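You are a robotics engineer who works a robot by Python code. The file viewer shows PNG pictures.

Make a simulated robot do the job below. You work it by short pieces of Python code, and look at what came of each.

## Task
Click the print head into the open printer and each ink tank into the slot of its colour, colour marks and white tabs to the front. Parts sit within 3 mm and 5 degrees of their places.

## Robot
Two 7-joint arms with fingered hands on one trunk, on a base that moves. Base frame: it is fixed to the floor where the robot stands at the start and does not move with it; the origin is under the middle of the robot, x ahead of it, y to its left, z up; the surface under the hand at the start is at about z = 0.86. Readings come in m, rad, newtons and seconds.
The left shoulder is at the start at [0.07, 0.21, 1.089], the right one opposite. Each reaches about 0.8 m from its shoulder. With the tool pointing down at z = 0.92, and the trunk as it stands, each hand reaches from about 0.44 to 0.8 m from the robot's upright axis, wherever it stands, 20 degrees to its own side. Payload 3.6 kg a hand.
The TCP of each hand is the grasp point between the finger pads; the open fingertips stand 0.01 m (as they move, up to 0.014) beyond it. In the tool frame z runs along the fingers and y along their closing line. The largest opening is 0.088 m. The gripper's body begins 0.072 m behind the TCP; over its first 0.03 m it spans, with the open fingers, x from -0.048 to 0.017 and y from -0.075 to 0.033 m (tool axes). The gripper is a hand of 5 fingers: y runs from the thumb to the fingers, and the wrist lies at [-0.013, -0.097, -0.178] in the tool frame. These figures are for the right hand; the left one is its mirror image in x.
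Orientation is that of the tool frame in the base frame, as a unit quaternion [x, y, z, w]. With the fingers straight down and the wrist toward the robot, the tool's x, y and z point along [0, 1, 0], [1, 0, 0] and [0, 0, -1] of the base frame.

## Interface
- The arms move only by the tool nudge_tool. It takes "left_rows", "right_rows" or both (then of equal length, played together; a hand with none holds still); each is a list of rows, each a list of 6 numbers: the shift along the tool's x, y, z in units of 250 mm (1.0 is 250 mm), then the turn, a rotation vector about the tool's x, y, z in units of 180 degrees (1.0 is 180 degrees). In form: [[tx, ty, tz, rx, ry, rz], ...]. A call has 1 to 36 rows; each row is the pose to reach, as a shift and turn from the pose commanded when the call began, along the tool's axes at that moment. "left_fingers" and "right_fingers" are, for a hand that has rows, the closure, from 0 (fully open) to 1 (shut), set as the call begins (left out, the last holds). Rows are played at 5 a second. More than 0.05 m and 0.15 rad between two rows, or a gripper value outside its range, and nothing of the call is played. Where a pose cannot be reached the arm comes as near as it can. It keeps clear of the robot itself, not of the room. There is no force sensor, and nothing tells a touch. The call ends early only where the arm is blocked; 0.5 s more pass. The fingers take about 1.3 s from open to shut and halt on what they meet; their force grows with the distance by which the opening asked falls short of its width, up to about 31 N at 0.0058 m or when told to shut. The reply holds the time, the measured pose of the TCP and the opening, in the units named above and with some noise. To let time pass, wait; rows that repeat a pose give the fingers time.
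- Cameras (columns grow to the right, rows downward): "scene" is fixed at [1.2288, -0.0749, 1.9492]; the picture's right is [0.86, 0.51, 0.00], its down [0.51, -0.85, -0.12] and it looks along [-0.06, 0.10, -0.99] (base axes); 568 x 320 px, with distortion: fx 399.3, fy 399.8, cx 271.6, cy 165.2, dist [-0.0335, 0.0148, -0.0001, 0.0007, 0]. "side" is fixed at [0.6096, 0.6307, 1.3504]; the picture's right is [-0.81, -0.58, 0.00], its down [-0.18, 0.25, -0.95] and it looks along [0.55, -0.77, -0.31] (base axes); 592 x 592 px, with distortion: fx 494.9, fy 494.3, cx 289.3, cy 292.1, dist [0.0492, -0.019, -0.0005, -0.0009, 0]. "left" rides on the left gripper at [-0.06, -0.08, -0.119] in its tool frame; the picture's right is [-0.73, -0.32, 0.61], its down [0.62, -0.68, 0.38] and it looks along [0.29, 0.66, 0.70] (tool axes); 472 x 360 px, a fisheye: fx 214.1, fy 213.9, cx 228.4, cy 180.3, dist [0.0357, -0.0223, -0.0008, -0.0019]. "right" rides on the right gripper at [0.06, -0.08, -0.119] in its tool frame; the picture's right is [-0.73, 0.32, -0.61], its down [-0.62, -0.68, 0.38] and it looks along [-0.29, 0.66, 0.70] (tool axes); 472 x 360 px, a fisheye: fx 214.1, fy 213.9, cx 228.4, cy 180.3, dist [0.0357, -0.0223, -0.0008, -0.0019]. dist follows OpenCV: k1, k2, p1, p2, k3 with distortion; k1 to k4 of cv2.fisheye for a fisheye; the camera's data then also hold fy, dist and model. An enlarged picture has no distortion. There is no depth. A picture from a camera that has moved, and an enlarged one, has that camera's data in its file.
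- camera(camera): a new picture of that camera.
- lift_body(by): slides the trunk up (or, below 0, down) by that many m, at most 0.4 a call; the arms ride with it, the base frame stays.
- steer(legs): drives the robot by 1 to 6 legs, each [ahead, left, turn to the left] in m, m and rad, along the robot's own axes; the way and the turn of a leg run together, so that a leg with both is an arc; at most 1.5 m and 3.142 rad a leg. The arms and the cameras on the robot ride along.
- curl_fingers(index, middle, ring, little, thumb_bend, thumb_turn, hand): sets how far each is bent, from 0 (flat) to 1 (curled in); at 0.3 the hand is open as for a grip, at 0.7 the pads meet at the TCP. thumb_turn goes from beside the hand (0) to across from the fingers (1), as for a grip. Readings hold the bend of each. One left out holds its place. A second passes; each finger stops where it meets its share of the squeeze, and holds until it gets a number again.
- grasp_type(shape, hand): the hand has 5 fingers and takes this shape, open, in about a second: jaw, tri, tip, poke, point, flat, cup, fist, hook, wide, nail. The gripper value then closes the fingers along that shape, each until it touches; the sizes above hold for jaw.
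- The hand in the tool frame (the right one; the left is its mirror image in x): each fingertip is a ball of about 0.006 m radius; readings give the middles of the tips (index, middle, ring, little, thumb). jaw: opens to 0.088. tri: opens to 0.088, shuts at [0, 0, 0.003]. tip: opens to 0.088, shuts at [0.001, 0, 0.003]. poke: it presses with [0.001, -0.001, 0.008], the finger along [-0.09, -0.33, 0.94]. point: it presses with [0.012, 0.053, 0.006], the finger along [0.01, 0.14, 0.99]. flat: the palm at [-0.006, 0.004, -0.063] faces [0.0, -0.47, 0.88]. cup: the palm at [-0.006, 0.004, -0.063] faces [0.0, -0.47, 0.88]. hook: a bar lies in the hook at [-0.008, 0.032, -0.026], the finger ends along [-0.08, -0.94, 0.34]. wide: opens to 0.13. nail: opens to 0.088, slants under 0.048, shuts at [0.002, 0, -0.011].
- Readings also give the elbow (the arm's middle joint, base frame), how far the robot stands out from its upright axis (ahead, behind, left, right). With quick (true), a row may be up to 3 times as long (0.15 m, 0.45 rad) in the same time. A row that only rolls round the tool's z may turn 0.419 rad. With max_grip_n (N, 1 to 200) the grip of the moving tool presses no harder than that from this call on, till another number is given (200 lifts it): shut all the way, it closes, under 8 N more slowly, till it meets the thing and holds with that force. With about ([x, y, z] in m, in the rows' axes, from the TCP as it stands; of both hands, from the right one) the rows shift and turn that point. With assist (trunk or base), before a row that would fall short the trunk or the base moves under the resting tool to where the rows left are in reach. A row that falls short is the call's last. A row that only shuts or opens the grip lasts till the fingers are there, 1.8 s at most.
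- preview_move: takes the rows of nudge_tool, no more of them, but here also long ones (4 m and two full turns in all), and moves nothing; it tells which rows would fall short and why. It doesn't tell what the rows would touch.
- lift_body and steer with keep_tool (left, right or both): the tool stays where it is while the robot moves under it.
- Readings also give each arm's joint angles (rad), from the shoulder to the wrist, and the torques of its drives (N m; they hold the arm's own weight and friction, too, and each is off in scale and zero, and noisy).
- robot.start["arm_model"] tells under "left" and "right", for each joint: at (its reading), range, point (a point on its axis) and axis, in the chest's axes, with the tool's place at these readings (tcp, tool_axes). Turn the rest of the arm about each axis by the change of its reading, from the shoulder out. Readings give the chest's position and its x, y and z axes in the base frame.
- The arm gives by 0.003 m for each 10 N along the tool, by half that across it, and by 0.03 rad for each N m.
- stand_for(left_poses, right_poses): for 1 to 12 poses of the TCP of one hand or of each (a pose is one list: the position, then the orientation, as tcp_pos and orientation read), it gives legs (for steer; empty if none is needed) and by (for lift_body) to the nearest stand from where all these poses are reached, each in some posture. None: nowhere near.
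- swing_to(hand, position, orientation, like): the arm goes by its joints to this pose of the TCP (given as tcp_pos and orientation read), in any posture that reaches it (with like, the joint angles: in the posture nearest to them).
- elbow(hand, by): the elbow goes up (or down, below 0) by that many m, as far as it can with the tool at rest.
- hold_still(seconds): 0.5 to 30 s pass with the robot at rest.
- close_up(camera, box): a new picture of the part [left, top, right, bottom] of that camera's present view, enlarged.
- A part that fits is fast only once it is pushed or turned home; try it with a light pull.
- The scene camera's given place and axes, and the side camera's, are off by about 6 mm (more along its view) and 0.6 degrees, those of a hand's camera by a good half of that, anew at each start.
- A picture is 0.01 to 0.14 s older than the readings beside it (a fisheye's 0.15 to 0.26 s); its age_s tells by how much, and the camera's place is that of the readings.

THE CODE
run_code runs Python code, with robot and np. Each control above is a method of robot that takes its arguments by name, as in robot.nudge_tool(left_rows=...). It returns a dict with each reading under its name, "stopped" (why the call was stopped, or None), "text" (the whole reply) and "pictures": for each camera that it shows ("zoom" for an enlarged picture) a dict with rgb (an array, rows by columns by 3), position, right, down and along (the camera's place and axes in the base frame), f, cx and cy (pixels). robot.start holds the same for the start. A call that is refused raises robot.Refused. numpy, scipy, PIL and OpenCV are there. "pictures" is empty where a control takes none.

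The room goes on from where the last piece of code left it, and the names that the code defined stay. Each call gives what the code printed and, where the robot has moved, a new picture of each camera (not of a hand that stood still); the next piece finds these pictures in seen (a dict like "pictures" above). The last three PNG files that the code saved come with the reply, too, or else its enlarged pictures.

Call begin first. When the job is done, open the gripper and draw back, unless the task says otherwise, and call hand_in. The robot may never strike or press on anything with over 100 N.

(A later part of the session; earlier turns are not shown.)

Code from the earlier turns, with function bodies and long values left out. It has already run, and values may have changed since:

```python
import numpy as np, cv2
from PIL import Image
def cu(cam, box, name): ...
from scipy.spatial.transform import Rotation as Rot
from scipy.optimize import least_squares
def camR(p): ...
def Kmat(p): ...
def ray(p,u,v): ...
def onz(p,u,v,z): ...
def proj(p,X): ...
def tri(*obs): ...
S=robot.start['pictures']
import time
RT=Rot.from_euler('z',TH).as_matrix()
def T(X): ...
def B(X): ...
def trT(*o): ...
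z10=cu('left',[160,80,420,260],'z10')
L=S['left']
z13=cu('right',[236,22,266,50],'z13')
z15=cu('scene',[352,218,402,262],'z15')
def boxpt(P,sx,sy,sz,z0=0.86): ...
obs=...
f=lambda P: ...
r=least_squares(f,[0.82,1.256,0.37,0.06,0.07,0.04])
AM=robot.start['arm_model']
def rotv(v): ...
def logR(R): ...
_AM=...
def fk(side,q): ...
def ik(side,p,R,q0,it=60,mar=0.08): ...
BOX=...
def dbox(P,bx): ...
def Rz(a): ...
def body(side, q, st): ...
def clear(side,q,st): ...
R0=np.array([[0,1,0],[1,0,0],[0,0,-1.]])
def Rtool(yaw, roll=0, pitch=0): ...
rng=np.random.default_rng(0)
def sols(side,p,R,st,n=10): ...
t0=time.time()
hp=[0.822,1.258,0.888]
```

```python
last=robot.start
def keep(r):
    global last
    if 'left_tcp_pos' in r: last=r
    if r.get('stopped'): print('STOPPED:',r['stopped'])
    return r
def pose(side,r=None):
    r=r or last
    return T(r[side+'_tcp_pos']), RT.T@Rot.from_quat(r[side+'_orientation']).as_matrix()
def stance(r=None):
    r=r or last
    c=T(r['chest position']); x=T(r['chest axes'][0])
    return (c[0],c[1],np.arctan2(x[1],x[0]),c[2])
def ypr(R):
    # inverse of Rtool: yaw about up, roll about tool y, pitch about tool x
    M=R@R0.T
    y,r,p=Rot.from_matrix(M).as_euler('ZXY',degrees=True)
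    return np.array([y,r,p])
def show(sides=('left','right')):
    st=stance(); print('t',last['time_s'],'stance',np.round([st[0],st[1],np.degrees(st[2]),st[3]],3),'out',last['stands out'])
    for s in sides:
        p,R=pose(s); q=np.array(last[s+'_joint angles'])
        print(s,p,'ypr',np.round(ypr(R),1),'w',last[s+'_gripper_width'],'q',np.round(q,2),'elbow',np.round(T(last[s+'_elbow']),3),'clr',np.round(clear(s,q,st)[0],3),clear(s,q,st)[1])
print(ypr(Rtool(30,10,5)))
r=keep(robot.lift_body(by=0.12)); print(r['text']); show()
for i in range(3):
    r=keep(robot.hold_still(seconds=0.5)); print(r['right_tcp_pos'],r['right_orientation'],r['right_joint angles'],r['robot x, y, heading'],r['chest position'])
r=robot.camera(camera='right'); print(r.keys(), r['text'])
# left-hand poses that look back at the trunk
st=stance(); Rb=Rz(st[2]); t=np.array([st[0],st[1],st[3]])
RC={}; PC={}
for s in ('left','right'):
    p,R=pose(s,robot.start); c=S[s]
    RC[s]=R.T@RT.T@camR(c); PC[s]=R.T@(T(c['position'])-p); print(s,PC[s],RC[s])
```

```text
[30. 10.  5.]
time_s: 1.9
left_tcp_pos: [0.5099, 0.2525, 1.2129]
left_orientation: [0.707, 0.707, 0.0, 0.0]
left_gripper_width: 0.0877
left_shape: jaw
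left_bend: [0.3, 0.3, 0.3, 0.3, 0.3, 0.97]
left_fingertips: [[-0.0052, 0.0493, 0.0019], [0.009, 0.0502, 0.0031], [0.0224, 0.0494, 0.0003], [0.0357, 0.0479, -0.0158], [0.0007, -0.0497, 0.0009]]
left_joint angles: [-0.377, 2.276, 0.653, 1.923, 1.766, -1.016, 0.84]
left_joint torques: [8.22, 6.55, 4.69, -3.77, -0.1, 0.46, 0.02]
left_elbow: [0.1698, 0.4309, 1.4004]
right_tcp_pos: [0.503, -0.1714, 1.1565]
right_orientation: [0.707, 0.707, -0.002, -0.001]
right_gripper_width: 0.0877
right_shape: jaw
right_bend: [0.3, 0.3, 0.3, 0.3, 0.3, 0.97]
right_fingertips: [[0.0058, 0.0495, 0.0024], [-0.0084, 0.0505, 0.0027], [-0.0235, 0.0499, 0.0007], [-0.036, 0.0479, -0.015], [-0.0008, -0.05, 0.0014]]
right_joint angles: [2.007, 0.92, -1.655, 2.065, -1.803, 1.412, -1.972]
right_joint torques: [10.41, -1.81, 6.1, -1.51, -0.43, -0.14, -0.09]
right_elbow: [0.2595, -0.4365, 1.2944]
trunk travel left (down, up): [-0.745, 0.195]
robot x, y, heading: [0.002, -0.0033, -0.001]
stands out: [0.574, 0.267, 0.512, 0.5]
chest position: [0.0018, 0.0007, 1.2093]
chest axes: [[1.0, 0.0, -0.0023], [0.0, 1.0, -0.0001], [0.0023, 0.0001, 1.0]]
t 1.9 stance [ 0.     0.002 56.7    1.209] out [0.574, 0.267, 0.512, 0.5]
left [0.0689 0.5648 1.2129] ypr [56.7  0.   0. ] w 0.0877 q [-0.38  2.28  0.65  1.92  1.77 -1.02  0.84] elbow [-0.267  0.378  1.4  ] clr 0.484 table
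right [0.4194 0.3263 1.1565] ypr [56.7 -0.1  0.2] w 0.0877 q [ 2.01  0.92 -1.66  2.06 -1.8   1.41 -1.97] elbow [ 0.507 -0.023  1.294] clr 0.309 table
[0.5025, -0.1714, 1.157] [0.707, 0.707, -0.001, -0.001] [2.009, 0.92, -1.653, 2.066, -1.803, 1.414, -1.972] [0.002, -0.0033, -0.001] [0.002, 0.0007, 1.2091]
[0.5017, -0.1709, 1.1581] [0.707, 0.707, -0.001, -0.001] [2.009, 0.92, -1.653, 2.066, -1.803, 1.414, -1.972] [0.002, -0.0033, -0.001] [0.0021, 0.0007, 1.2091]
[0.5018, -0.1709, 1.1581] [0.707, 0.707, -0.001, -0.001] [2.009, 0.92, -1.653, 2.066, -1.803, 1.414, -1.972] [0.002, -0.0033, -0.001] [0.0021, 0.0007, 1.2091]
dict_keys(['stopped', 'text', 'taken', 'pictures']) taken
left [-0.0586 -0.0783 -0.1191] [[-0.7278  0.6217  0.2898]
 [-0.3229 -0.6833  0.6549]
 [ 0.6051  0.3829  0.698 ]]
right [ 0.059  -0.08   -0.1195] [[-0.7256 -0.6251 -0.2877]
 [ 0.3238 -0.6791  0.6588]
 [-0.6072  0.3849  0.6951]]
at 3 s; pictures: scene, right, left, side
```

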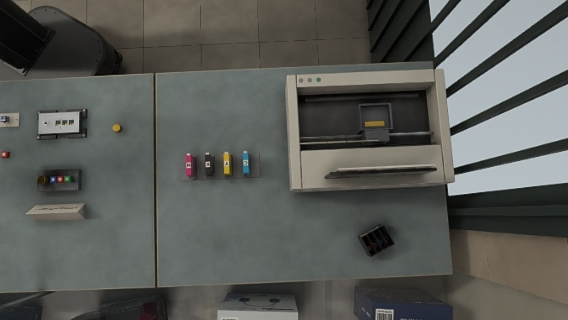

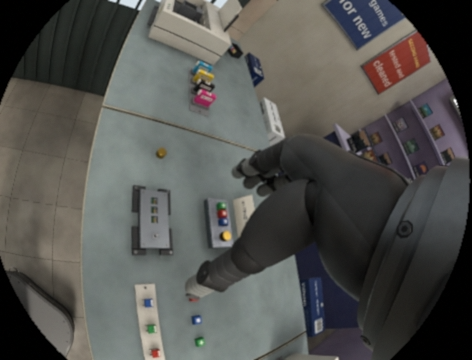

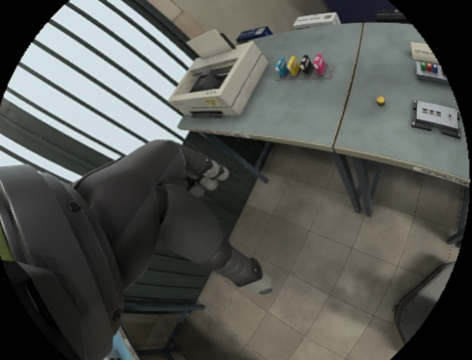

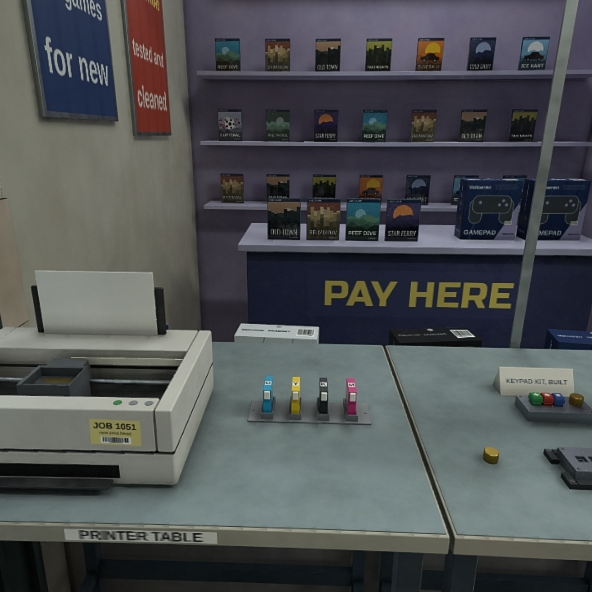

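```python
CMD={}
def sync(sides=('left','right')):
    for s in sides: CMD[s]=pose(s)
sync()
def mkrows(side,way,step=0.03,rstep=0.1):
    p0,Rs=CMD[side]; rows=[]; pp,Rp=p0,Rs
    for p,R in way:
        p=np.array(p,float); rv=logR(Rp.T@R)
        n=max(1,int(np.ceil(max(np.linalg.norm(p-pp)/step,np.linalg.norm(rv)/rstep)-1e-9)))
        for i in range(1,n+1):
            pi=pp+(p-pp)*i/n; Ri=Rp@rotv(rv*i/n)
            rows.append([float(x) for x in np.r_[Rs.T@(pi-p0)/0.25,logR(Rs.T@Ri)/np.pi]])
        pp,Rp=p,R
    return rows
def preview(side,way,**kw):
    r=robot.preview_move(**{side+'_rows':mkrows(side,way,**kw)}); print(r['text']); return r
def go(side,way,step=0.03,rstep=0.1,fingers=None,hold=0,**kw):
    rows=mkrows(side,way,step,rstep); rows+= [rows[-1]]*hold
    assert len(rows)<=36,len(rows)
    a={side+'_rows':rows}; a.update(kw)
    if fingers is not None: a[side+'_fingers']=fingers
    r=keep(robot.nudge_tool(**a))
    if r.get('stopped'): CMD[side]=pose(side)
    else: CMD[side]=(np.array(way[-1][0],float),way[-1][1])
    return r
def save(p,name,scale=1,gamma=1):
    im=p['rgb'] if isinstance(p,dict) else p
    if gamma!=1: im=(255*(im/255.)**gamma).astype(np.uint8)
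    if scale!=1: im=cv2.resize(im,None,fx=scale,fy=scale,interpolation=cv2.INTER_CUBIC)
    Image.fromarray(im).save(name+'.png')
p,R=CMD['left']
way=[(T([0.46,0.25,1.21]),Rtool(56.7-120))]
preview('left',way)
```

```text
left hand would fall short: row 18, 19, 20, 21 (row 18: joint 5, 6 at its end (1 is at the shoulder); short by 0.002 m and 0.052 rad; the last pose is in reach with the trunk moved by 0.1 m; with assist the robot looks for a place from which the rows are in reach)
left fingertips at the last pose, as now bent (base frame): [[0.43, 0.21, 1.208], [0.442, 0.202, 1.207], [0.454, 0.195, 1.21], [0.466, 0.19, 1.226], [0.484, 0.293, 1.209]]
at 3 s; pictures: scene, side
```

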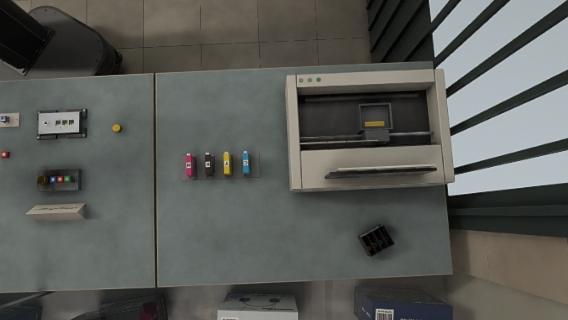

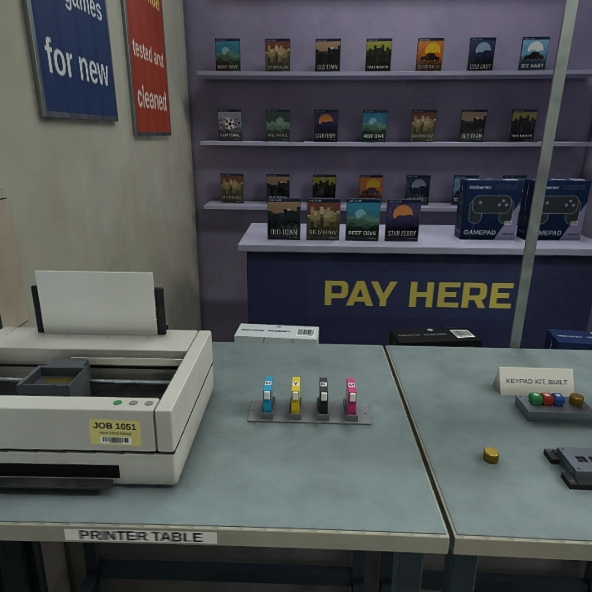

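```python
way=[(T([0.42,0.27,1.02]),Rtool(56.7-115))]
r=preview('left',way)
if 'short' not in r['text'].split('\n')[0]:
    go('left',way); show()
    save(robot.camera(camera='left')['pictures']['left'],'l',2,0.7)
```

```text
every row is in reach
left fingertips at the last pose, as now bent (base frame): [[0.394, 0.228, 1.018], [0.406, 0.221, 1.017], [0.419, 0.215, 1.02], [0.431, 0.211, 1.036], [0.44, 0.315, 1.019]]
t 9.0 stance [ 0.002  0.003 56.7    1.21 ] out [0.565, 0.267, 0.546, 0.501]
left [0.0041 0.4985 1.0212] ypr [-58.   -0.2  -0.2] w 0.0877 q [-0.94  2.08  0.7   1.77  2.5  -1.24 -1.7 ] elbow [-0.273  0.44   1.291] clr 0.365 table
right [0.418  0.3257 1.1583] ypr [56.7  0.   0.2] w 0.0877 q [ 2.    0.92 -1.66  2.07 -1.81  1.41 -1.97] elbow [ 0.506 -0.024  1.297] clr 0.309 table
at 9 s; pictures: scene, left, side, l.png
```

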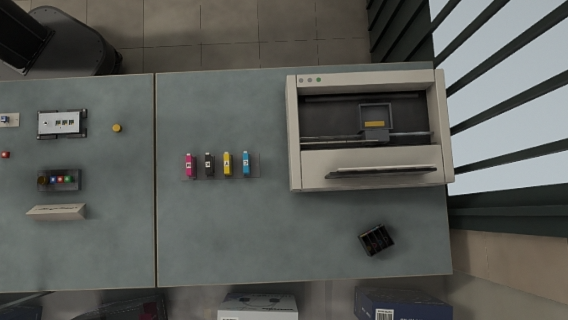

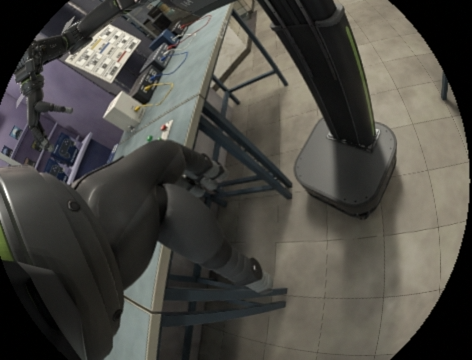

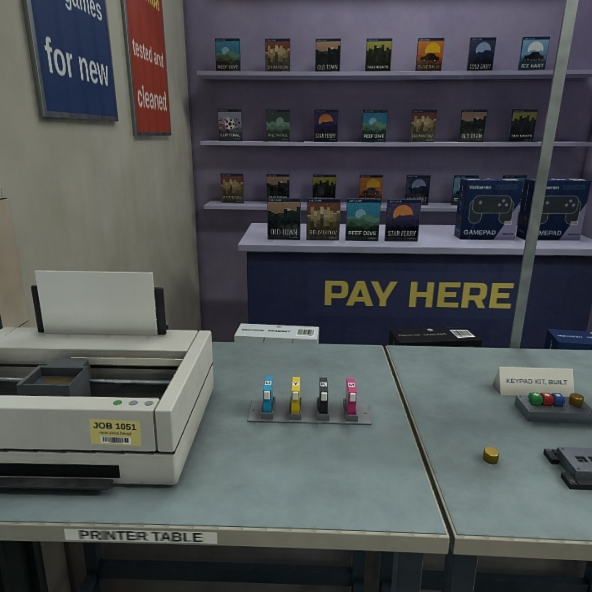

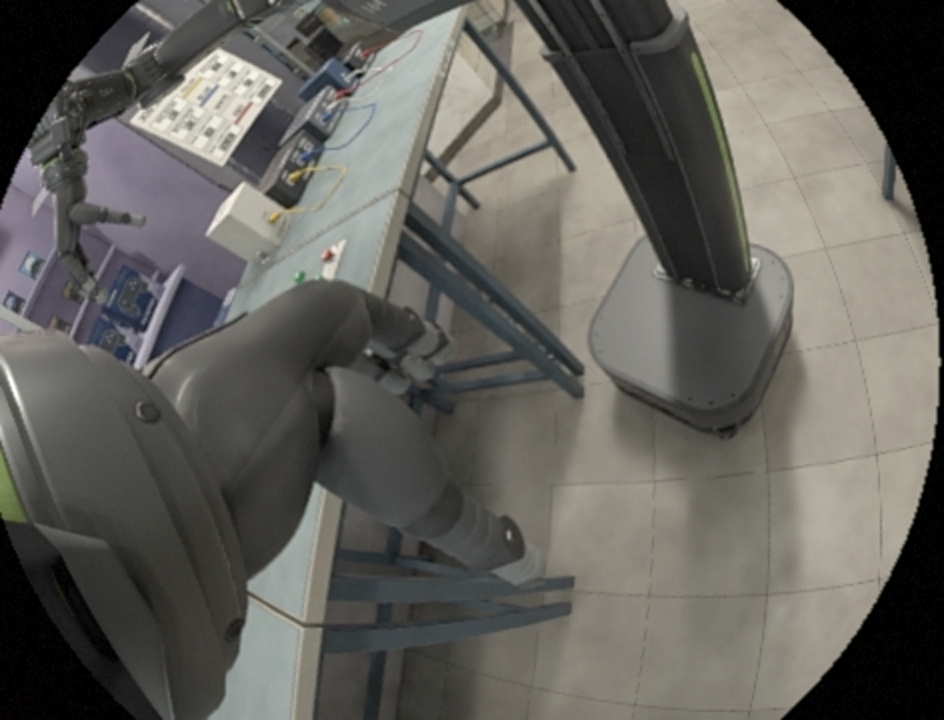

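```python
p,R=CMD['left']
c=robot.camera(camera='left')['pictures']['left']
for uv in [(295,170),(362,218),(396,140),(305,188)]: print(onz(c,*uv,0.2),onz(c,*uv,0.05))
ax=np.cross(RT.T@c['along'],[0,0,1.]); ax/=np.linalg.norm(ax)
way=[(p+[0,0,0.03],rotv(ax*np.radians(35))@R)]
r=preview('left',way)
if 'short' not in r['text'].split('\n')[0]:
    go('left',way); show()
    c2=robot.camera(camera='left')['pictures']['left']
    im=cv2.resize((255*(c2['rgb']/255.)**0.6).astype(np.uint8),None,fx=2,fy=2,interpolation=cv2.INTER_CUBIC)
    for z in np.arange(0.8,1.41,0.1):
        for x,col in [(0.0,(255,0,0)),(0.1,(0,255,0))]:
            for y in (-0.1,0.1):
                u=proj(c2,[x,y,z])[0]*2+0.5; cv2.circle(im,(int(u[0]),int(u[1])),3,col,-1)
                if x==0.1 and y>0: cv2.putText(im,'%.1f'%z,(int(u[0])+4,int(u[1])),0,0.45,(255,255,0))
    save(im,'l')
```

```text
[ 0.1591 -0.2228  0.2   ] [ 0.1207 -0.3172  0.05  ]
[0.2307 0.1976 0.2   ] [0.2037 0.1703 0.05  ]
[-0.1748  0.1995  0.2   ] [-0.2665  0.1725  0.05  ]
[ 0.2229 -0.1193  0.2   ] [ 0.1947 -0.1972  0.05  ]
left hand would fall short: row 7 (row 7: joint 1, 5, 6 at its end (1 is at the shoulder); short by 0.005 m and 0.105 rad; the last pose is in reach with the trunk moved by 0.05 m; with assist the robot looks for a place from which the rows are in reach)
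left fingertips at the last pose, as now bent (base frame): [[0.394, 0.234, 1.073], [0.406, 0.228, 1.076], [0.419, 0.225, 1.082], [0.432, 0.231, 1.097], [0.44, 0.307, 1.023]]
at 9 s; pictures: scene, side
```

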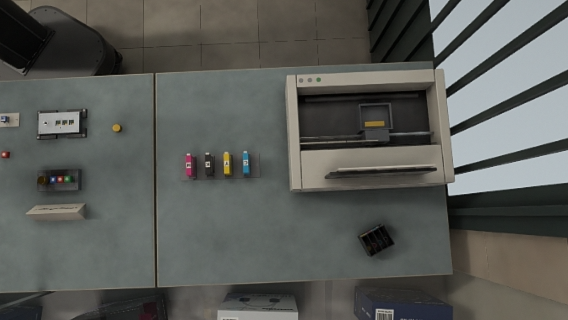

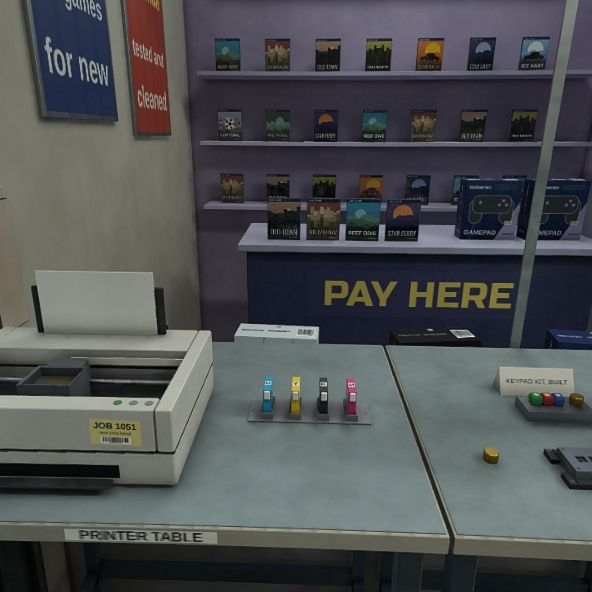

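```python
way=[(p+[0,0,-0.02],rotv(ax*np.radians(28))@R)]
r=preview('left',way)
if 'short' not in r['text'].split('\n')[0]:
    go('left',way); show()
    c2=robot.camera(camera='left')['pictures']['left']
    im=cv2.resize((255*(c2['rgb']/255.)**0.6).astype(np.uint8),None,fx=2,fy=2,interpolation=cv2.INTER_CUBIC)
    for z in np.arange(0.8,1.41,0.1):
        for x,col in [(0.0,(255,0,0)),(0.1,(0,255,0))]:
            for y in (-0.1,0.1):
                u=proj(c2,[x,y,z])[0]*2+0.5; cv2.circle(im,(int(u[0]),int(u[1])),3,col,-1)
                if x==0.1 and y>0: cv2.putText(im,'%.1f'%z,(int(u[0])+4,int(u[1])),0,0.45,(255,255,0))
    save(im,'l')
```

```text
every row is in reach
left fingertips at the last pose, as now bent (base frame): [[0.394, 0.232, 1.018], [0.406, 0.225, 1.021], [0.419, 0.221, 1.026], [0.432, 0.226, 1.042], [0.44, 0.31, 0.978]]
t 10.5 stance [ 0.001  0.003 56.7    1.208] out [0.565, 0.267, 0.553, 0.5]
left [0.0017 0.498  1.0031] ypr [-55.8  10.4 -23.7] w 0.0877 q [-1.13  1.99  0.73  1.61  2.87 -1.32 -2.15] elbow [-0.29   0.439  1.246] clr 0.372 table
right [0.4178 0.3256 1.1585] ypr [56.7  0.   0.2] w 0.0877 q [ 2.01  0.92 -1.65  2.07 -1.8   1.42 -1.97] elbow [ 0.511 -0.022  1.295] clr 0.307 table
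at 11 s; pictures: scene, left, side, l.png
```

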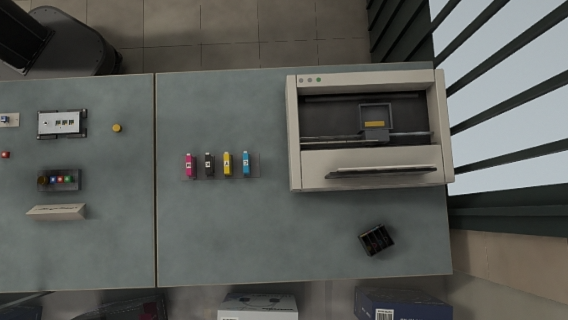

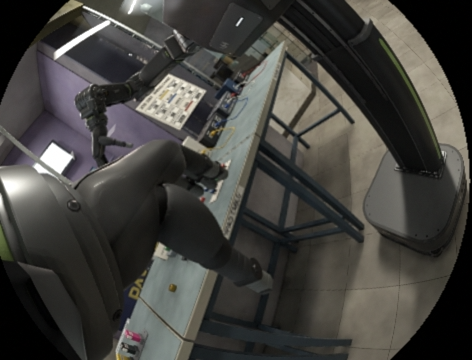

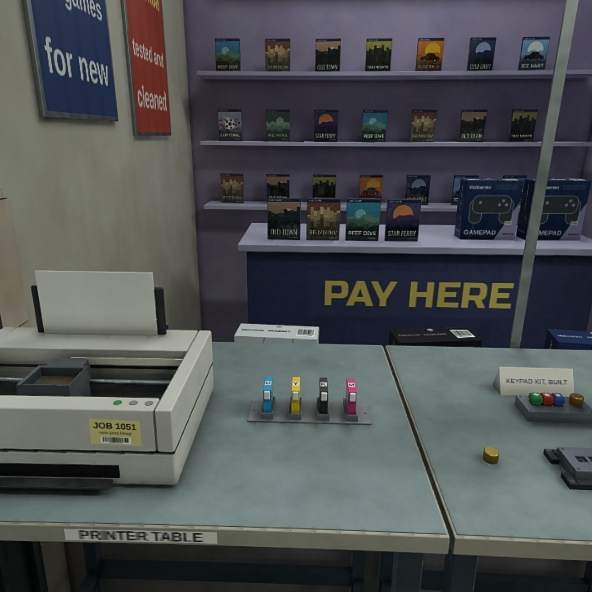

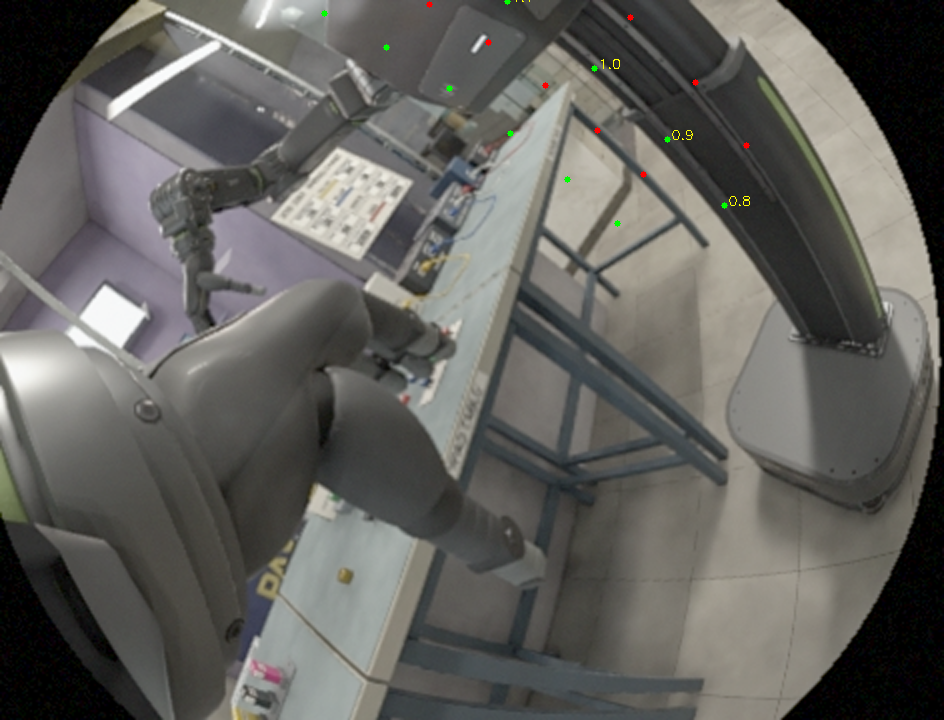

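```python
def world_fk(side,q,st=None):
    st=st or stance(); P,R,pts,axs=fk(side,q); Rb=Rz(st[2]); t=np.array([st[0],st[1],st[3]])
    return Rb@P+t, Rb@R
def swing(side,p,R,like=None):
    a=dict(hand=side,position=[float(x) for x in B(p)],orientation=[float(x) for x in Rot.from_matrix(RT@R).as_quat()])
    if like is not None: a['like']=[float(x) for x in like]
    r=keep(robot.swing_to(**a)); sync((side,)); return r
ql=np.array([-0.3,0.22,0,0.5,0,0,0])
p,R=world_fk('left',ql); print(B(p), fk('left',ql)[2])
q0=np.array(last['left_joint angles'])
for s in np.linspace(0,1,6): 
    P,_,pts,_=fk('left',q0+(ql-q0)*s); print(P,pts[3])
try:
    r=swing('left',p,R,ql); show()
except robot.Refused as e: print('refused',e)
```

```text
[0.0545 0.3664 0.4278] [[ 0.0673  0.1422  0.0003]
 [ 0.0673  0.2101  0.0003]
 [ 0.041   0.2302 -0.0856]
 [ 0.0073  0.2771 -0.2945]
 [-0.0017  0.2981 -0.3895]
 [ 0.0393  0.3362 -0.5794]
 [ 0.0507  0.3467 -0.6322]]
[ 0.4132  0.2701 -0.2027] [0.2045 0.4831 0.0408]
[ 0.4117  0.5159 -0.2881] [0.1099 0.5154 0.0003]
[ 0.2816  0.6958 -0.3912] [ 0.0311  0.5076 -0.0718]
[ 0.1206  0.7227 -0.5278] [-0.015   0.4604 -0.1595]
[ 0.0347  0.602  -0.6727] [-0.0214  0.3801 -0.241 ]
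[ 0.0511  0.3653 -0.7799] [ 0.0073  0.2771 -0.2945]
t 15.7 stance [ 0.001  0.002 56.7    1.209] out [0.565, 0.267, 0.407, 0.501]
left [-0.2768  0.2467  0.427 ] ypr [53.  12.1 25.8] w 0.0878 q [-0.28  0.23 -0.03  0.47  0.3   0.02 -0.28] elbow [-0.225  0.167  0.913] clr 0.487 table
right [0.4185 0.3253 1.1582] ypr [56.7  0.   0.2] w 0.0877 q [ 2.    0.92 -1.66  2.06 -1.8   1.41 -1.97] elbow [ 0.507 -0.023  1.293] clr 0.308 table
at 16 s; pictures: scene, left, side
```

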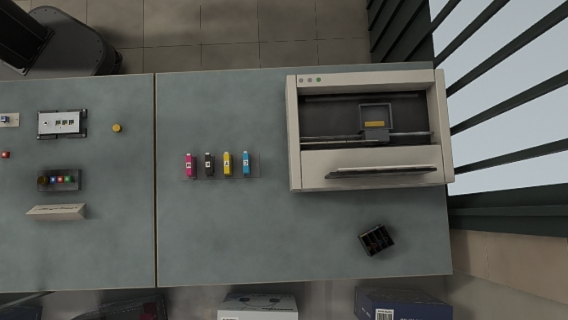

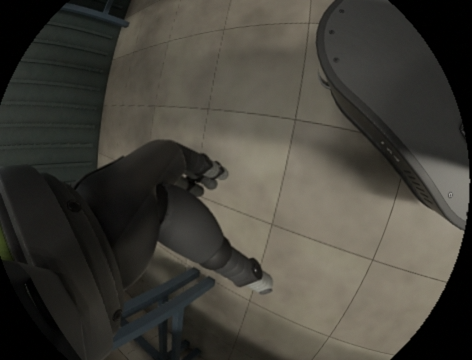

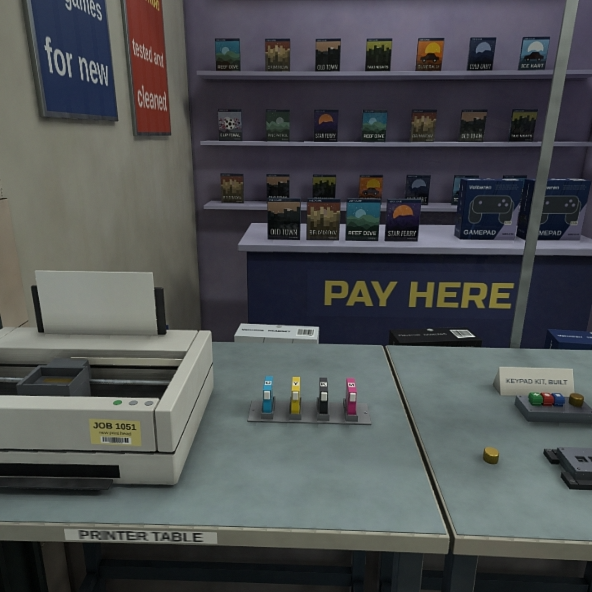

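```python
def family(side,p,R,st,q0,n=25,ds=0.12):
    # self-motion family through q0's IK solution
    Rb=Rz(st[2]); t=np.array([st[0],st[1],st[3]]); pc=Rb.T@(np.array(p)-t); Rc=Rb.T@R
    q,ok=ik(side,pc,Rc,q0,80,0.02)
    if not ok: return []
    out=[q]; m=_AM[side]
    for sg in (1,-1):
        qq=q.copy(); prev=None
        for i in range(n):
            P,_,pts,axs=fk(side,qq); J=np.r_[np.cross(axs,P-pts).T,0.3*axs.T]
            nv=np.linalg.svd(J)[2][-1]
            if prev is None: nv=nv*np.sign(nv[0])*sg
            elif nv@prev<0: nv=-nv
            prev=nv
            q2,ok=ik(side,pc,Rc,qq+ds*nv,10,0.02)
            if not ok or np.linalg.norm(q2-qq)<0.3*ds: break
            qq=q2; out.append(qq)
    return out
def marg(side,q):
    r=_AM[side]['rng']; return float(np.minimum(q-r[:,0],r[:,1]-q).min())
def best(side,p,R,st,q0):
    res=[]
    for q in family(side,p,R,st,q0):
        c,k,pts=clear(side,q,st); res.append((min(c/0.05,marg(side,q)/0.3),round(c,3),k,round(marg(side,q),2),np.round(q,2),np.round(pts[3],2)))
    return max(res,key=lambda x:x[0]) if res else None
t0=time.time()
for a0,h,cz in [(0.15,60,1.21),(0.18,60,1.21),(0.18,60,1.28),(0.18,75,1.25),(0.2,50,1.25),(0.2,65,1.3)]:
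    st=(a0,1.06,np.radians(h),cz)
    for yaw,roll in [(115,0),(115,-10),(115,-20)]:
        print(a0,h,cz,yaw,roll,best('right',hp,Rtool(yaw,roll),st,[1.36,0.6,-1.68,0.85,-1.03,0.9,1.66]))
print(time.time()-t0)
```

```text
0.15 60 1.21 115 0 (0.7422011024994135, 0.037, 'paper', 0.29, array([ 1.63,  1.13, -2.27,  1.  , -0.4 ,  0.95,  1.5 ]), array([0.67, 1.01, 1.2 ]))
0.15 60 1.21 115 -10 (0.8475536303220063, 0.042, 'paper', 0.28, array([ 1.7 ,  1.25, -2.29,  1.22, -0.52,  0.72,  1.49]), array([0.67, 0.97, 1.21]))
0.15 60 1.21 115 -20 (0.8413393048843781, 0.042, 'paper', 0.79, array([ 1.  ,  1.38, -1.38,  1.39, -1.  ,  0.63,  1.68]), array([0.66, 0.93, 1.17]))
0.18 60 1.21 115 0 (1.2213474892578104, 0.061, 'paper', 0.44, array([ 1.59,  1.24, -2.13,  1.21, -0.61,  0.87,  1.66]), array([0.7 , 0.98, 1.2 ]))
0.18 60 1.21 115 -10 (1.17161445375384, 0.059, 'paper', 0.4, array([ 1.66,  1.33, -2.17,  1.39, -0.73,  0.66,  1.66]), array([0.7 , 0.95, 1.2 ]))
0.18 60 1.21 115 -20 (0.9192656584123277, 0.046, 'printer', 0.82, array([ 0.72,  1.42, -1.09,  1.54, -1.17,  0.59,  1.84]), array([0.68, 0.91, 1.17]))
0.18 60 1.28 115 0 (1.2490425381498087, 0.062, 'paper', 0.42, array([ 1.39,  1.11, -2.15,  1.03, -0.36,  0.81,  1.42]), array([0.7 , 1.01, 1.24]))
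0.18 60 1.28 115 -10 (1.1919453633585342, 0.06, 'paper', 0.41, array([ 1.43,  1.21, -2.15,  1.24, -0.43,  0.57,  1.36]), array([0.7 , 0.98, 1.25]))
0.18 60 1.28 115 -20 (0.9192458629022587, 0.046, 'printer', 0.89, array([ 0.56,  1.29, -1.03,  1.39, -1.11,  0.52,  1.67]), array([0.68, 0.93, 1.2 ]))
0.18 75 1.25 115 0 (1.3597322615377745, 0.068, 'table', 0.41, array([-0.74,  1.75, -0.21,  1.25, -0.02,  0.77,  1.19]), array([0.71, 1.04, 1.27]))
0.18 75 1.25 115 -10 (1.2691202015434424, 0.063, 'printer', 0.8, array([-0.34,  1.77, -0.62,  1.42,  0.11,  0.54,  0.96]), array([0.7 , 1.03, 1.28]))
0.18 75 1.25 115 -20 (0.9193352427918128, 0.046, 'printer', 0.81, array([ 0.12,  1.75, -1.05,  1.56,  0.24,  0.35,  0.67]), array([0.7 , 1.  , 1.28]))
0.2 50 1.25 115 0 (1.3600269838033825, 0.068, 'table', 0.41, array([ 1.49,  0.91, -2.15,  1.08, -0.48,  0.8 ,  1.58]), array([0.71, 0.99, 1.22]))
0.2 50 1.25 115 -10 (1.2689310495410855, 0.063, 'printer', 0.71, array([ 1.34,  1.05, -1.86,  1.28, -0.85,  0.64,  1.72]), array([0.71, 0.94, 1.2 ]))
0.2 50 1.25 115 -20 (0.9192302185312468, 0.046, 'printer', 0.73, array([ 0.76,  1.09, -1.04,  1.44, -1.46,  0.69,  1.94]), array([0.68, 0.9 , 1.14]))
0.2 65 1.3 115 0 (1.3633856353973524, 0.068, 'table', 0.66, array([ 1.02,  1.29, -1.69,  1.16, -0.59,  0.75,  1.52]), array([0.72, 1.  , 1.24]))
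0.2 65 1.3 115 -10 (1.2689759653716906, 0.063, 'printer', 0.85, array([ 0.63,  1.36, -1.24,  1.34, -0.81,  0.57,  1.56]), array([0.71, 0.96, 1.23]))
0.2 65 1.3 115 -20 (0.9199257753752704, 0.046, 'printer', 0.83, array([ 0.99,  1.42, -1.73,  1.48, -0.55,  0.28,  1.29]), array([0.72, 0.96, 1.26]))
1.8279120922088623
at 16 s; pictures: none, as the robot has not moved
```

```python
def drive(*targets,**kw):
    a,b,h,_=stance(); legs=[]
    for ta,tb,th in targets:
        th=np.radians(th)
        d=Rz(h).T@np.array([ta-a,tb-b,0])
        if np.linalg.norm(d)>1e-3: legs.append([float(d[0]),float(d[1]),0.0])
        if abs(th-h)>2e-3: legs.append([0.0,0.0,float(th-h)])
        a,b,h=ta,tb,th
    r=keep(robot.steer(legs=legs,**kw)); sync(); return r
keep(robot.lift_body(by=0.06))
drive((-0.06,0.1,65),(-0.06,0.72,65)); show(); print(last['robot x, y, heading'])
```

```text
t 22.3 stance [-0.064  0.721 65.194  1.269] out [0.564, 0.267, 0.406, 0.501]
left [-0.3749  0.9232  0.4883] ypr [61.4 12.1 25.8] w 0.0878 q [-0.28  0.23 -0.04  0.46  0.31  0.02 -0.28] elbow [-0.311  0.852  0.975] clr 0.522 wall
right [0.3002 1.1019 1.2194] ypr [65.2 -0.1  0.1] w 0.0877 q [ 2.01  0.92 -1.66  2.06 -1.8   1.41 -1.97] elbow [0.441 0.775 1.354] clr 0.285 printer
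[0.5636, 0.4479, 0.149]
at 22 s; pictures: scene, right, left, side
```

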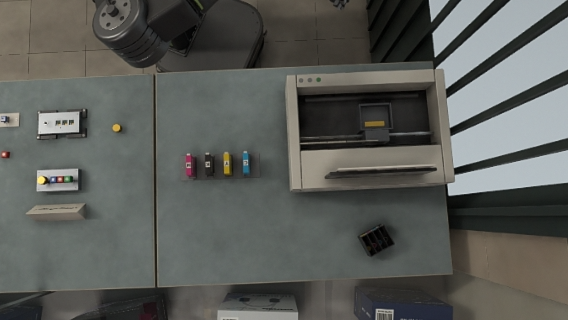

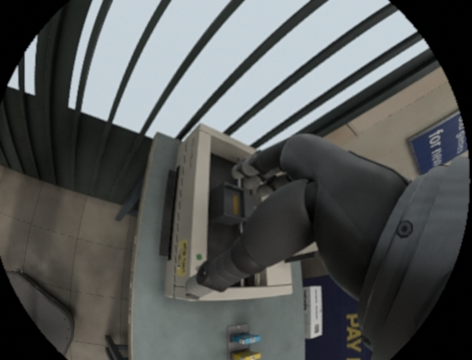

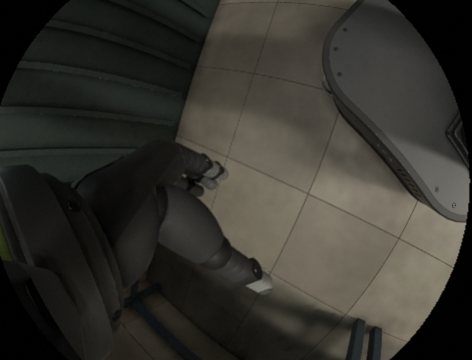

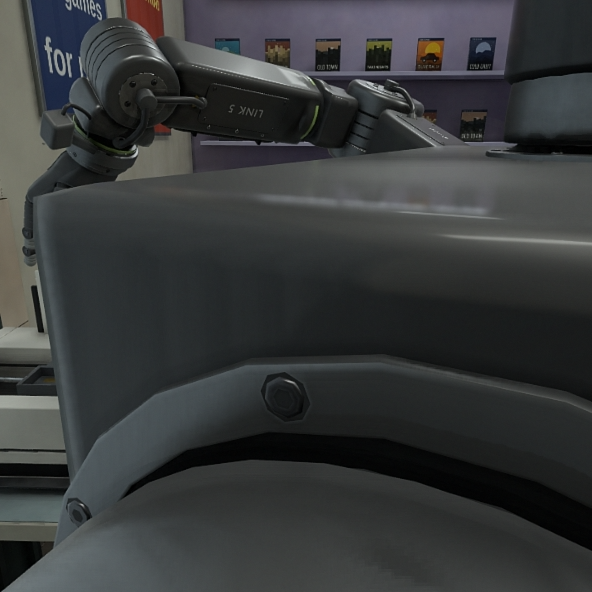

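```python
ST1=(0.19,1.09,np.radians(65),1.27)
for z in (0.888,0.95,1.05,1.12,1.18):
    print(z,best('right',[0.822,1.258,z],Rtool(115),ST1,[1.02,1.29,-1.69,1.16,-0.59,0.75,1.52]))
for b in (1.15,1.05,0.95):
    print(b,best('right',[0.822,b,1.05],Rtool(115),ST1,[1.02,1.29,-1.69,1.16,-0.59,0.75,1.52]))
st=stance()
off=np.array([st[0]-ST1[0],st[1]-ST1[1],0])
way=[(np.array([0.822,1.258,1.18])+off,Rtool(115))]
r=preview('right',way)
```

```text
0.888 (1.3600299992401006, 0.068, 'table', 0.43, array([ 1.42,  1.38, -2.13,  1.24, -0.46,  0.77,  1.45]), array([0.71, 1.01, 1.24]))
0.95 (1.7672706618826994, 0.09, 'paper', 0.53, array([ 1.48,  1.51, -1.96,  1.37, -0.75,  0.88,  1.7 ]), array([0.7 , 0.97, 1.26]))
1.05 (1.8140138961372718, 0.107, 'paper', 0.54, array([-0.31,  1.99, -0.34,  1.48, -0.23,  0.87,  1.52]), array([0.69, 1.  , 1.37]))
1.12 (1.4429932334127697, 0.145, 'paper', 0.43, array([-0.16,  2.1 , -0.4 ,  1.49, -0.2 ,  0.98,  1.59]), array([0.68, 0.99, 1.41]))
1.18 (1.07505059556406, 0.181, 'paper', 0.32, array([-0.13,  2.23, -0.43,  1.45, -0.09,  1.09,  1.59]), array([0.66, 1.  , 1.44]))
1.15 (1.5610893489123532, 0.119, 'paper', 0.47, array([ 0.03,  2.09, -0.9 ,  1.55, -0.03,  0.95,  1.19]), array([0.67, 0.96, 1.4 ]))
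1.05 (1.0927106616855284, 0.139, 'paper', 0.33, array([ 0.25,  2.13, -1.26,  1.5 ,  0.02,  1.09,  0.97]), array([0.65, 0.92, 1.41]))
0.95 (0.4747692168155804, 0.191, 'printer', 0.14, array([ 0.49,  2.13, -1.58,  1.33, -0.03,  1.27,  0.83]), array([0.63, 0.89, 1.39]))
right hand would fall short: row 7, 8, 9, 10, 11, 12 (row 7: joint 7 at its end (1 is at the shoulder); short by 0.03 m and 0.07 rad; another posture of the arm reaches the last pose; with assist the robot looks for a place from which the rows are in reach)
right fingertips at the last pose, as now bent (base frame): [[1.078, 0.057, 1.177], [1.09, 0.051, 1.176], [1.102, 0.044, 1.179], [1.112, 0.035, 1.195], [1.03, -0.029, 1.177]]
at 22 s; pictures: scene, side
```

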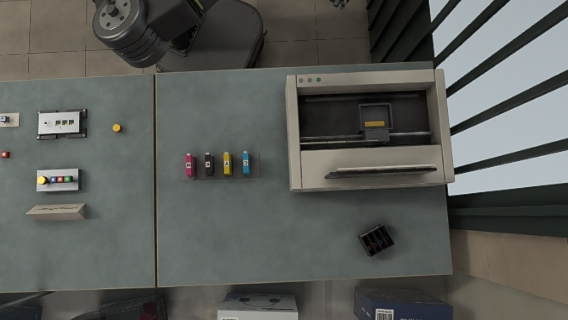

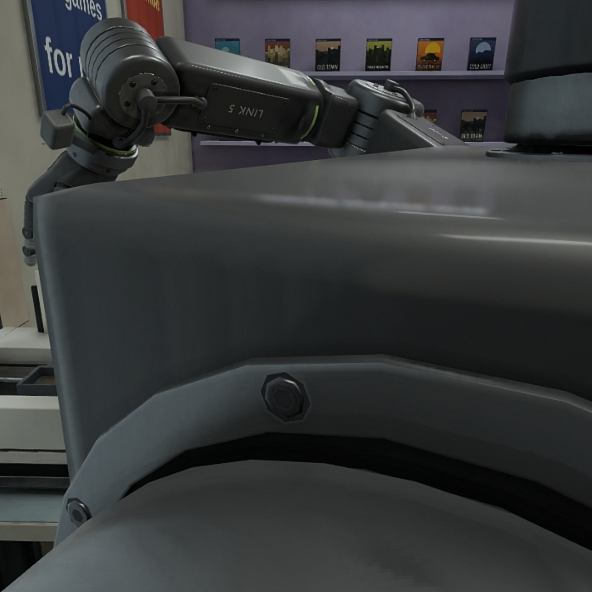

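```python
qf=[1.48,1.51,-1.96,1.37,2.39,-0.88,-1.44]
for z in (0.888,0.95,1.05,1.12,1.18):
    print(z,best('right',[0.822,1.258,z],Rtool(115),ST1,qf))
for b in (1.15,1.05,0.95):
    print(b,best('right',[0.822,b,1.05],Rtool(100),ST1,qf))
print('family at the pick')
for q in sorted(family('right',hp,Rtool(115),ST1,qf,ds=0.2),key=lambda q:q[0]):
    c,k,pts=clear('right',q,ST1); print(np.round(q,2),round(c,3),k,np.round(pts[3],2))
for ST in [(0.03,0.83,np.radians(50),1.12),(0.03,0.83,np.radians(50),1.2),(0.0,0.9,np.radians(40),1.2),(0.0,0.95,np.radians(20),1.2)]:
    print(ST)
    for nm,p,R in [('head in',[0.51,1.258,0.99],Rtool(90)),('head hov',[0.51,1.258,1.06],Rtool(90)),('tank in',[0.51,1.258,1.005],Rtool(0)),('tank hov',[0.51,1.258,1.07],Rtool(0)),('M',[0.605,0.775,0.908],Rtool(0)),('C',[0.605,0.925,0.908],Rtool(0)),('Chov',[0.605,0.925,1.07],Rtool(0))]:
        print('  ',nm,best('right',p,R,ST,[1.5,1.0,-1.6,1.4,1.5,-0.9,0]))
```

```text
0.888 (1.2990499508732944, 0.065, 'paper', 0.4, array([ 0.9 ,  1.4 , -1.49,  1.24,  2.47, -0.82, -1.58]), array([0.71, 0.99, 1.22]))
0.95 (1.7063529249182419, 0.088, 'paper', 0.51, array([ 1.08,  1.51, -1.52,  1.37,  2.35, -0.9 , -1.42]), array([0.7 , 0.97, 1.25]))
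1.05 (1.3471474500044778, 0.107, 'paper', 0.4, array([-0.03,  1.75, -0.32,  1.48,  2.46, -0.99, -1.33]), array([0.7 , 0.96, 1.32]))
1.12 (1.0937051731761398, 0.145, 'paper', 0.33, array([ 0.06,  1.87, -0.32,  1.49,  2.52, -1.09, -1.28]), array([0.69, 0.96, 1.35]))
1.18 (0.7444822691749353, 0.181, 'paper', 0.22, array([ 0.04,  1.99, -0.27,  1.45,  2.64, -1.17, -1.27]), array([0.68, 0.96, 1.39]))
1.15 (1.6434139216068608, 0.096, 'paper', 0.49, array([ 1.08,  1.95, -1.42,  1.67,  2.36, -0.92, -1.21]), array([0.64, 0.87, 1.32]))
1.05 (1.1914999541965363, 0.137, 'paper', 0.36, array([ 1.19,  2.13, -1.59,  1.61,  2.45, -1.06, -1.46]), array([0.6 , 0.83, 1.32]))
0.95 (0.7050580613725277, 0.191, 'printer', 0.21, array([ 1.1 ,  2.22, -1.69,  1.43,  2.65, -1.19, -1.79]), array([0.58, 0.82, 1.34]))
family at the pick
[ 0.02  1.06  0.    1.24  1.7  -1.22 -1.32] 0.036 paper [0.66 0.98 1.12]
[ 0.03  0.98  0.11  1.24  1.59 -1.3  -1.32] 0.028 paper [0.66 0.98 1.1 ]
[ 0.03  1.13 -0.12  1.24  1.82 -1.14 -1.34] 0.041 paper [0.67 0.98 1.14]
[ 0.05  0.89  0.22  1.24  1.47 -1.39 -1.32] 0.019 paper [0.65 0.99 1.08]
[ 0.06  1.2  -0.24  1.24  1.92 -1.07 -1.36] 0.046 paper [0.68 0.97 1.15]
[ 0.11  1.26 -0.38  1.24  2.02 -1.01 -1.39] 0.05 paper [0.69 0.98 1.17]
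[ 0.19  1.3  -0.53  1.24  2.11 -0.97 -1.42] 0.053 paper [0.69 0.98 1.18]
[ 0.28  1.33 -0.68  1.24  2.19 -0.93 -1.45] 0.056 paper [0.7  0.98 1.19]
[ 0.39  1.36 -0.83  1.24  2.25 -0.9  -1.48] 0.058 paper [0.7  0.98 1.2 ]
[ 0.5   1.38 -0.98  1.24  2.31 -0.88 -1.5 ] 0.06 paper [0.7  0.99 1.21]
[ 0.61  1.39 -1.13  1.24  2.36 -0.86 -1.53] 0.062 paper [0.7  0.99 1.21]
[ 0.73  1.4  -1.28  1.24  2.4  -0.84 -1.55] 0.063 paper [0.7  0.99 1.22]
[ 0.85  1.4  -1.43  1.24  2.45 -0.83 -1.57] 0.064 paper [0.71 0.99 1.22]
[ 0.98  1.4  -1.58  1.24  2.49 -0.82 -1.59] 0.066 paper [0.71 1.   1.23]
[ 1.1   1.4  -1.73  1.24  2.54 -0.8  -1.62] 0.067 paper [0.71 1.   1.23]
[ 1.22  1.4  -1.88  1.24  2.59 -0.79 -1.64] 0.068 table [0.71 1.   1.23]
[ 1.34  1.39 -2.03  1.24  2.64 -0.78 -1.67] 0.068 table [0.71 1.01 1.24]
[ 1.45  1.38 -2.18  1.24  2.7  -0.77 -1.71] 0.068 table [0.71 1.01 1.24]
[ 1.56  1.36 -2.32  1.24  2.77 -0.76 -1.75] 0.068 table [0.71 1.01 1.25]
[ 1.65  1.34 -2.46  1.24  2.84 -0.74 -1.79] 0.068 table [0.71 1.02 1.26]
(0.03, 0.83, np.float64(0.8726646259971648), 1.12)
   head in (0.8400266725298019, 0.042, 'printer', 0.39, array([ 1.63,  0.55, -1.52,  1.33,  1.55, -1.02,  0.09]), array([0.52, 0.87, 1.14]))
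   head hov (1.017223334687341, 0.051, 'paper', 0.33, array([ 2.16,  0.41, -2.24,  1.25,  2.29, -0.77, -0.13]), array([0.47, 0.87, 1.27]))
   tank in (0.3726839678324664, 0.057, 'printer', 0.11, array([ 2.12,  0.02, -2.39,  1.15,  1.78, -1.3 ,  1.8 ]), array([0.4 , 0.96, 1.26]))
   tank hov (0.23166904011513595, 0.092, 'paper', 0.07, array([ 2.25, -0.05, -2.5 ,  1.06,  2.  , -1.31,  1.65]), array([0.37, 0.96, 1.3 ]))
   M (0.43917632502303705, 0.028, 'tanks', 0.13, array([-0.04,  2.4 , -0.71,  2.38,  0.69, -0.64,  2.23]), array([0.42, 0.63, 1.33]))
   C None
   Chov None
(0.03, 0.83, np.float64(0.8726646259971648), 1.2)
   head in (0.8400215369569904, 0.042, 'printer', 0.29, array([ 1.91,  0.42, -2.27,  1.33,  2.05, -0.49, -0.01]), array([0.49, 0.89, 1.28]))
   head hov (1.0190192165202743, 0.051, 'paper', 0.41, array([ 1.62,  0.56, -1.53,  1.33,  1.54, -1.  ,  0.09]), array([0.52, 0.87, 1.22]))
   tank in (0.5396338449924036, 0.057, 'printer', 0.16, array([ 1.96,  0.04, -2.36,  1.17,  1.63, -1.25,  1.93]), array([0.42, 0.98, 1.3 ]))
   tank hov (0.4259329336779742, 0.092, 'paper', 0.13, array([ 2.11,  0.  , -2.44,  1.16,  1.81, -1.25,  1.82]), array([0.4 , 0.97, 1.34]))
   M (0.5600178105446648, 0.028, 'tanks', 0.21, array([ 0.09,  1.96, -0.84,  2.3 ,  0.52, -0.92,  2.08]), array([0.46, 0.57, 1.3 ]))
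   C (0.36875594354223756, 0.028, 'tanks', 0.11, array([ 1.94,  1.24, -2.41,  2.13,  0.74, -1.3 ,  2.01]), array([0.53, 0.65, 1.22]))
   Chov None
(0.0, 0.9, np.float64(0.6981317007977318), 1.2)
   head in (0.8400252231413304, 0.042, 'printer', 0.28, array([ 1.91,  0.36, -2.28,  1.32,  2.25, -0.49, -0.27]), array([0.46, 0.9 , 1.28]))
   head hov (1.0172447756955982, 0.051, 'paper', 0.45, array([ 1.96,  0.41, -2.12,  1.32,  2.14, -0.68, -0.19]), array([0.46, 0.88, 1.3 ]))
   tank in (0.6609668373543495, 0.057, 'printer', 0.2, array([ 1.97,  0.03, -2.3 ,  1.27,  1.55, -1.22,  1.91]), array([0.4 , 0.98, 1.3 ]))
   tank hov (0.5971313149857446, 0.092, 'paper', 0.18, array([ 2.14, -0.01, -2.39,  1.26,  1.76, -1.19,  1.79]), array([0.38, 0.97, 1.35]))
   M (0.5600261010256288, 0.028, 'tanks', 0.39, array([-0.06,  1.9 , -0.6 ,  2.13,  0.62, -0.79,  1.82]), array([0.4 , 0.57, 1.28]))
   C (0.5600112824487898, 0.028, 'tanks', 0.22, array([ 1.88,  1.18, -2.34,  2.03,  0.75, -1.17,  1.84]), array([0.47, 0.66, 1.22]))
   Chov (0.22175700338752602, 0.145, 'paper', 0.07, array([ 2.5 ,  1.19, -2.49,  2.09,  1.16, -1.35,  1.56]), array([0.44, 0.63, 1.29]))
(0.0, 0.95, np.float64(0.3490658503988659), 1.2)
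   head in (0.8400172371450662, 0.042, 'printer', 0.41, array([ 1.77,  0.  , -2.08,  1.04,  2.32, -0.65, -0.49]), array([0.41, 0.9 , 1.25]))
   head hov (1.017254871401662, 0.051, 'paper', 0.37, array([ 1.59,  0.07, -1.48,  1.04,  1.72, -1.04, -0.29]), array([0.42, 0.89, 1.21]))
   tank in (0.4816513113138852, 0.057, 'printer', 0.14, array([ 1.84, -0.26, -2.08,  1.05,  1.44, -1.26,  1.72]), array([0.37, 0.97, 1.27]))
   tank hov (0.45382492028870647, 0.092, 'paper', 0.14, array([ 2.  , -0.26, -2.09,  1.04,  1.6 , -1.28,  1.63]), array([0.35, 0.97, 1.31]))
   M (0.5600383556486851, 0.028, 'tanks', 0.17, array([ 0.44,  1.13, -0.57,  1.92,  0.65, -1.24,  0.98]), array([0.31, 0.55, 1.08]))
   C (0.560052999930137, 0.028, 'tanks', 0.18, array([ 1.39,  0.87, -1.71,  1.82,  0.72, -1.24,  1.52]), array([0.41, 0.65, 1.16]))
   Chov (0.9816306956289108, 0.145, 'paper', 0.29, array([ 2.22,  0.77, -2.27,  1.88,  1.27, -1.12,  1.5 ]), array([0.39, 0.66, 1.33]))
at 22 s; pictures: none, as the robot has not moved
```

```python
hov=np.array([0.822,1.17,1.17])
bq=best('right',hov,Rtool(105),ST1,qf); print(bq)
for q in sorted(family('right',hov,Rtool(105),ST1,qf,ds=0.25),key=lambda q:q[0]):
    c,k,pts=clear('right',q,ST1); print(np.round(q,2),round(c,3),k,np.round(pts[3],2),round(marg('right',q),2))
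q0=np.array(last['right_joint angles']); q1=bq[4]
for s in np.linspace(0,1,7):
    q=q0+(q1-q0)*s; print(world_fk('right',q)[0],clear('right',q,stance())[:2])
```

```text
(0.9277011028876688, 0.172, 'paper', 0.28, array([ 0.66,  2.05, -0.86,  1.61,  2.54, -1.14, -1.2 ]), array([0.64, 0.89, 1.38]))
[ 0.37  2.19 -0.82  1.61  2.84 -1.04 -1.42] 0.172 paper [0.63 0.92 1.43] 0.02
[ 0.42  2.16 -0.82  1.61  2.78 -1.05 -1.37] 0.172 paper [0.63 0.91 1.42] 0.08
[ 0.56  2.09 -0.83  1.61  2.63 -1.1  -1.26] 0.172 paper [0.64 0.9  1.39] 0.23
[ 0.72  2.03 -0.87  1.61  2.5  -1.16 -1.17] 0.172 paper [0.64 0.89 1.37] 0.26
[ 0.89  1.97 -0.94  1.61  2.38 -1.22 -1.09] 0.172 paper [0.65 0.88 1.35] 0.2
[ 1.07  1.93 -1.03  1.61  2.28 -1.28 -1.03] 0.172 paper [0.65 0.88 1.32] 0.13
[ 1.27  1.89 -1.14  1.61  2.2  -1.34 -0.98] 0.172 paper [0.65 0.88 1.3 ] 0.08
[ 1.46  1.87 -1.26  1.61  2.13 -1.39 -0.94] 0.172 paper [0.66 0.88 1.29] 0.02
[0.3008 1.1001 1.2198] (0.2845736207660012, 'printer')
[0.2233 1.0842 1.2376] (0.2634014914156874, 'printer')
[0.3039 1.1124 1.3388] (0.2621017689025882, 'paper')
[0.5203 1.0992 1.3388] (0.1967187322515384, 'paper')
[0.6769 0.9872 1.2257] (0.178881498071858, 'paper')
[0.669  0.8572 1.1363] (0.24863441714030304, 'tanks')
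[0.5666 0.8019 1.1673] (0.2873910168788028, 'tanks')
at 22 s; pictures: none, as the robot has not moved
```

```python
p,R=world_fk('right',q1)
try:
    r=swing('right',p,R,q1); show()
except robot.Refused as e: print('refused',e)
```

```text
t 27.6 stance [-0.062  0.721 65.188  1.269] out [0.408, 0.267, 0.406, 0.671]
left [-0.3742  0.9234  0.4885] ypr [61.4 12.1 25.8] w 0.0878 q [-0.28  0.23 -0.04  0.46  0.32  0.02 -0.29] elbow [-0.311  0.852  0.975] clr 0.521 wall
right [0.5677 0.802  1.1677] ypr [105.3   0.3   0.4] w 0.0878 q [ 0.73  2.04 -0.89  1.62  2.5  -1.16 -1.17] elbow [0.386 0.516 1.369] clr 0.288 tanks
at 28 s; pictures: scene, right, side
```

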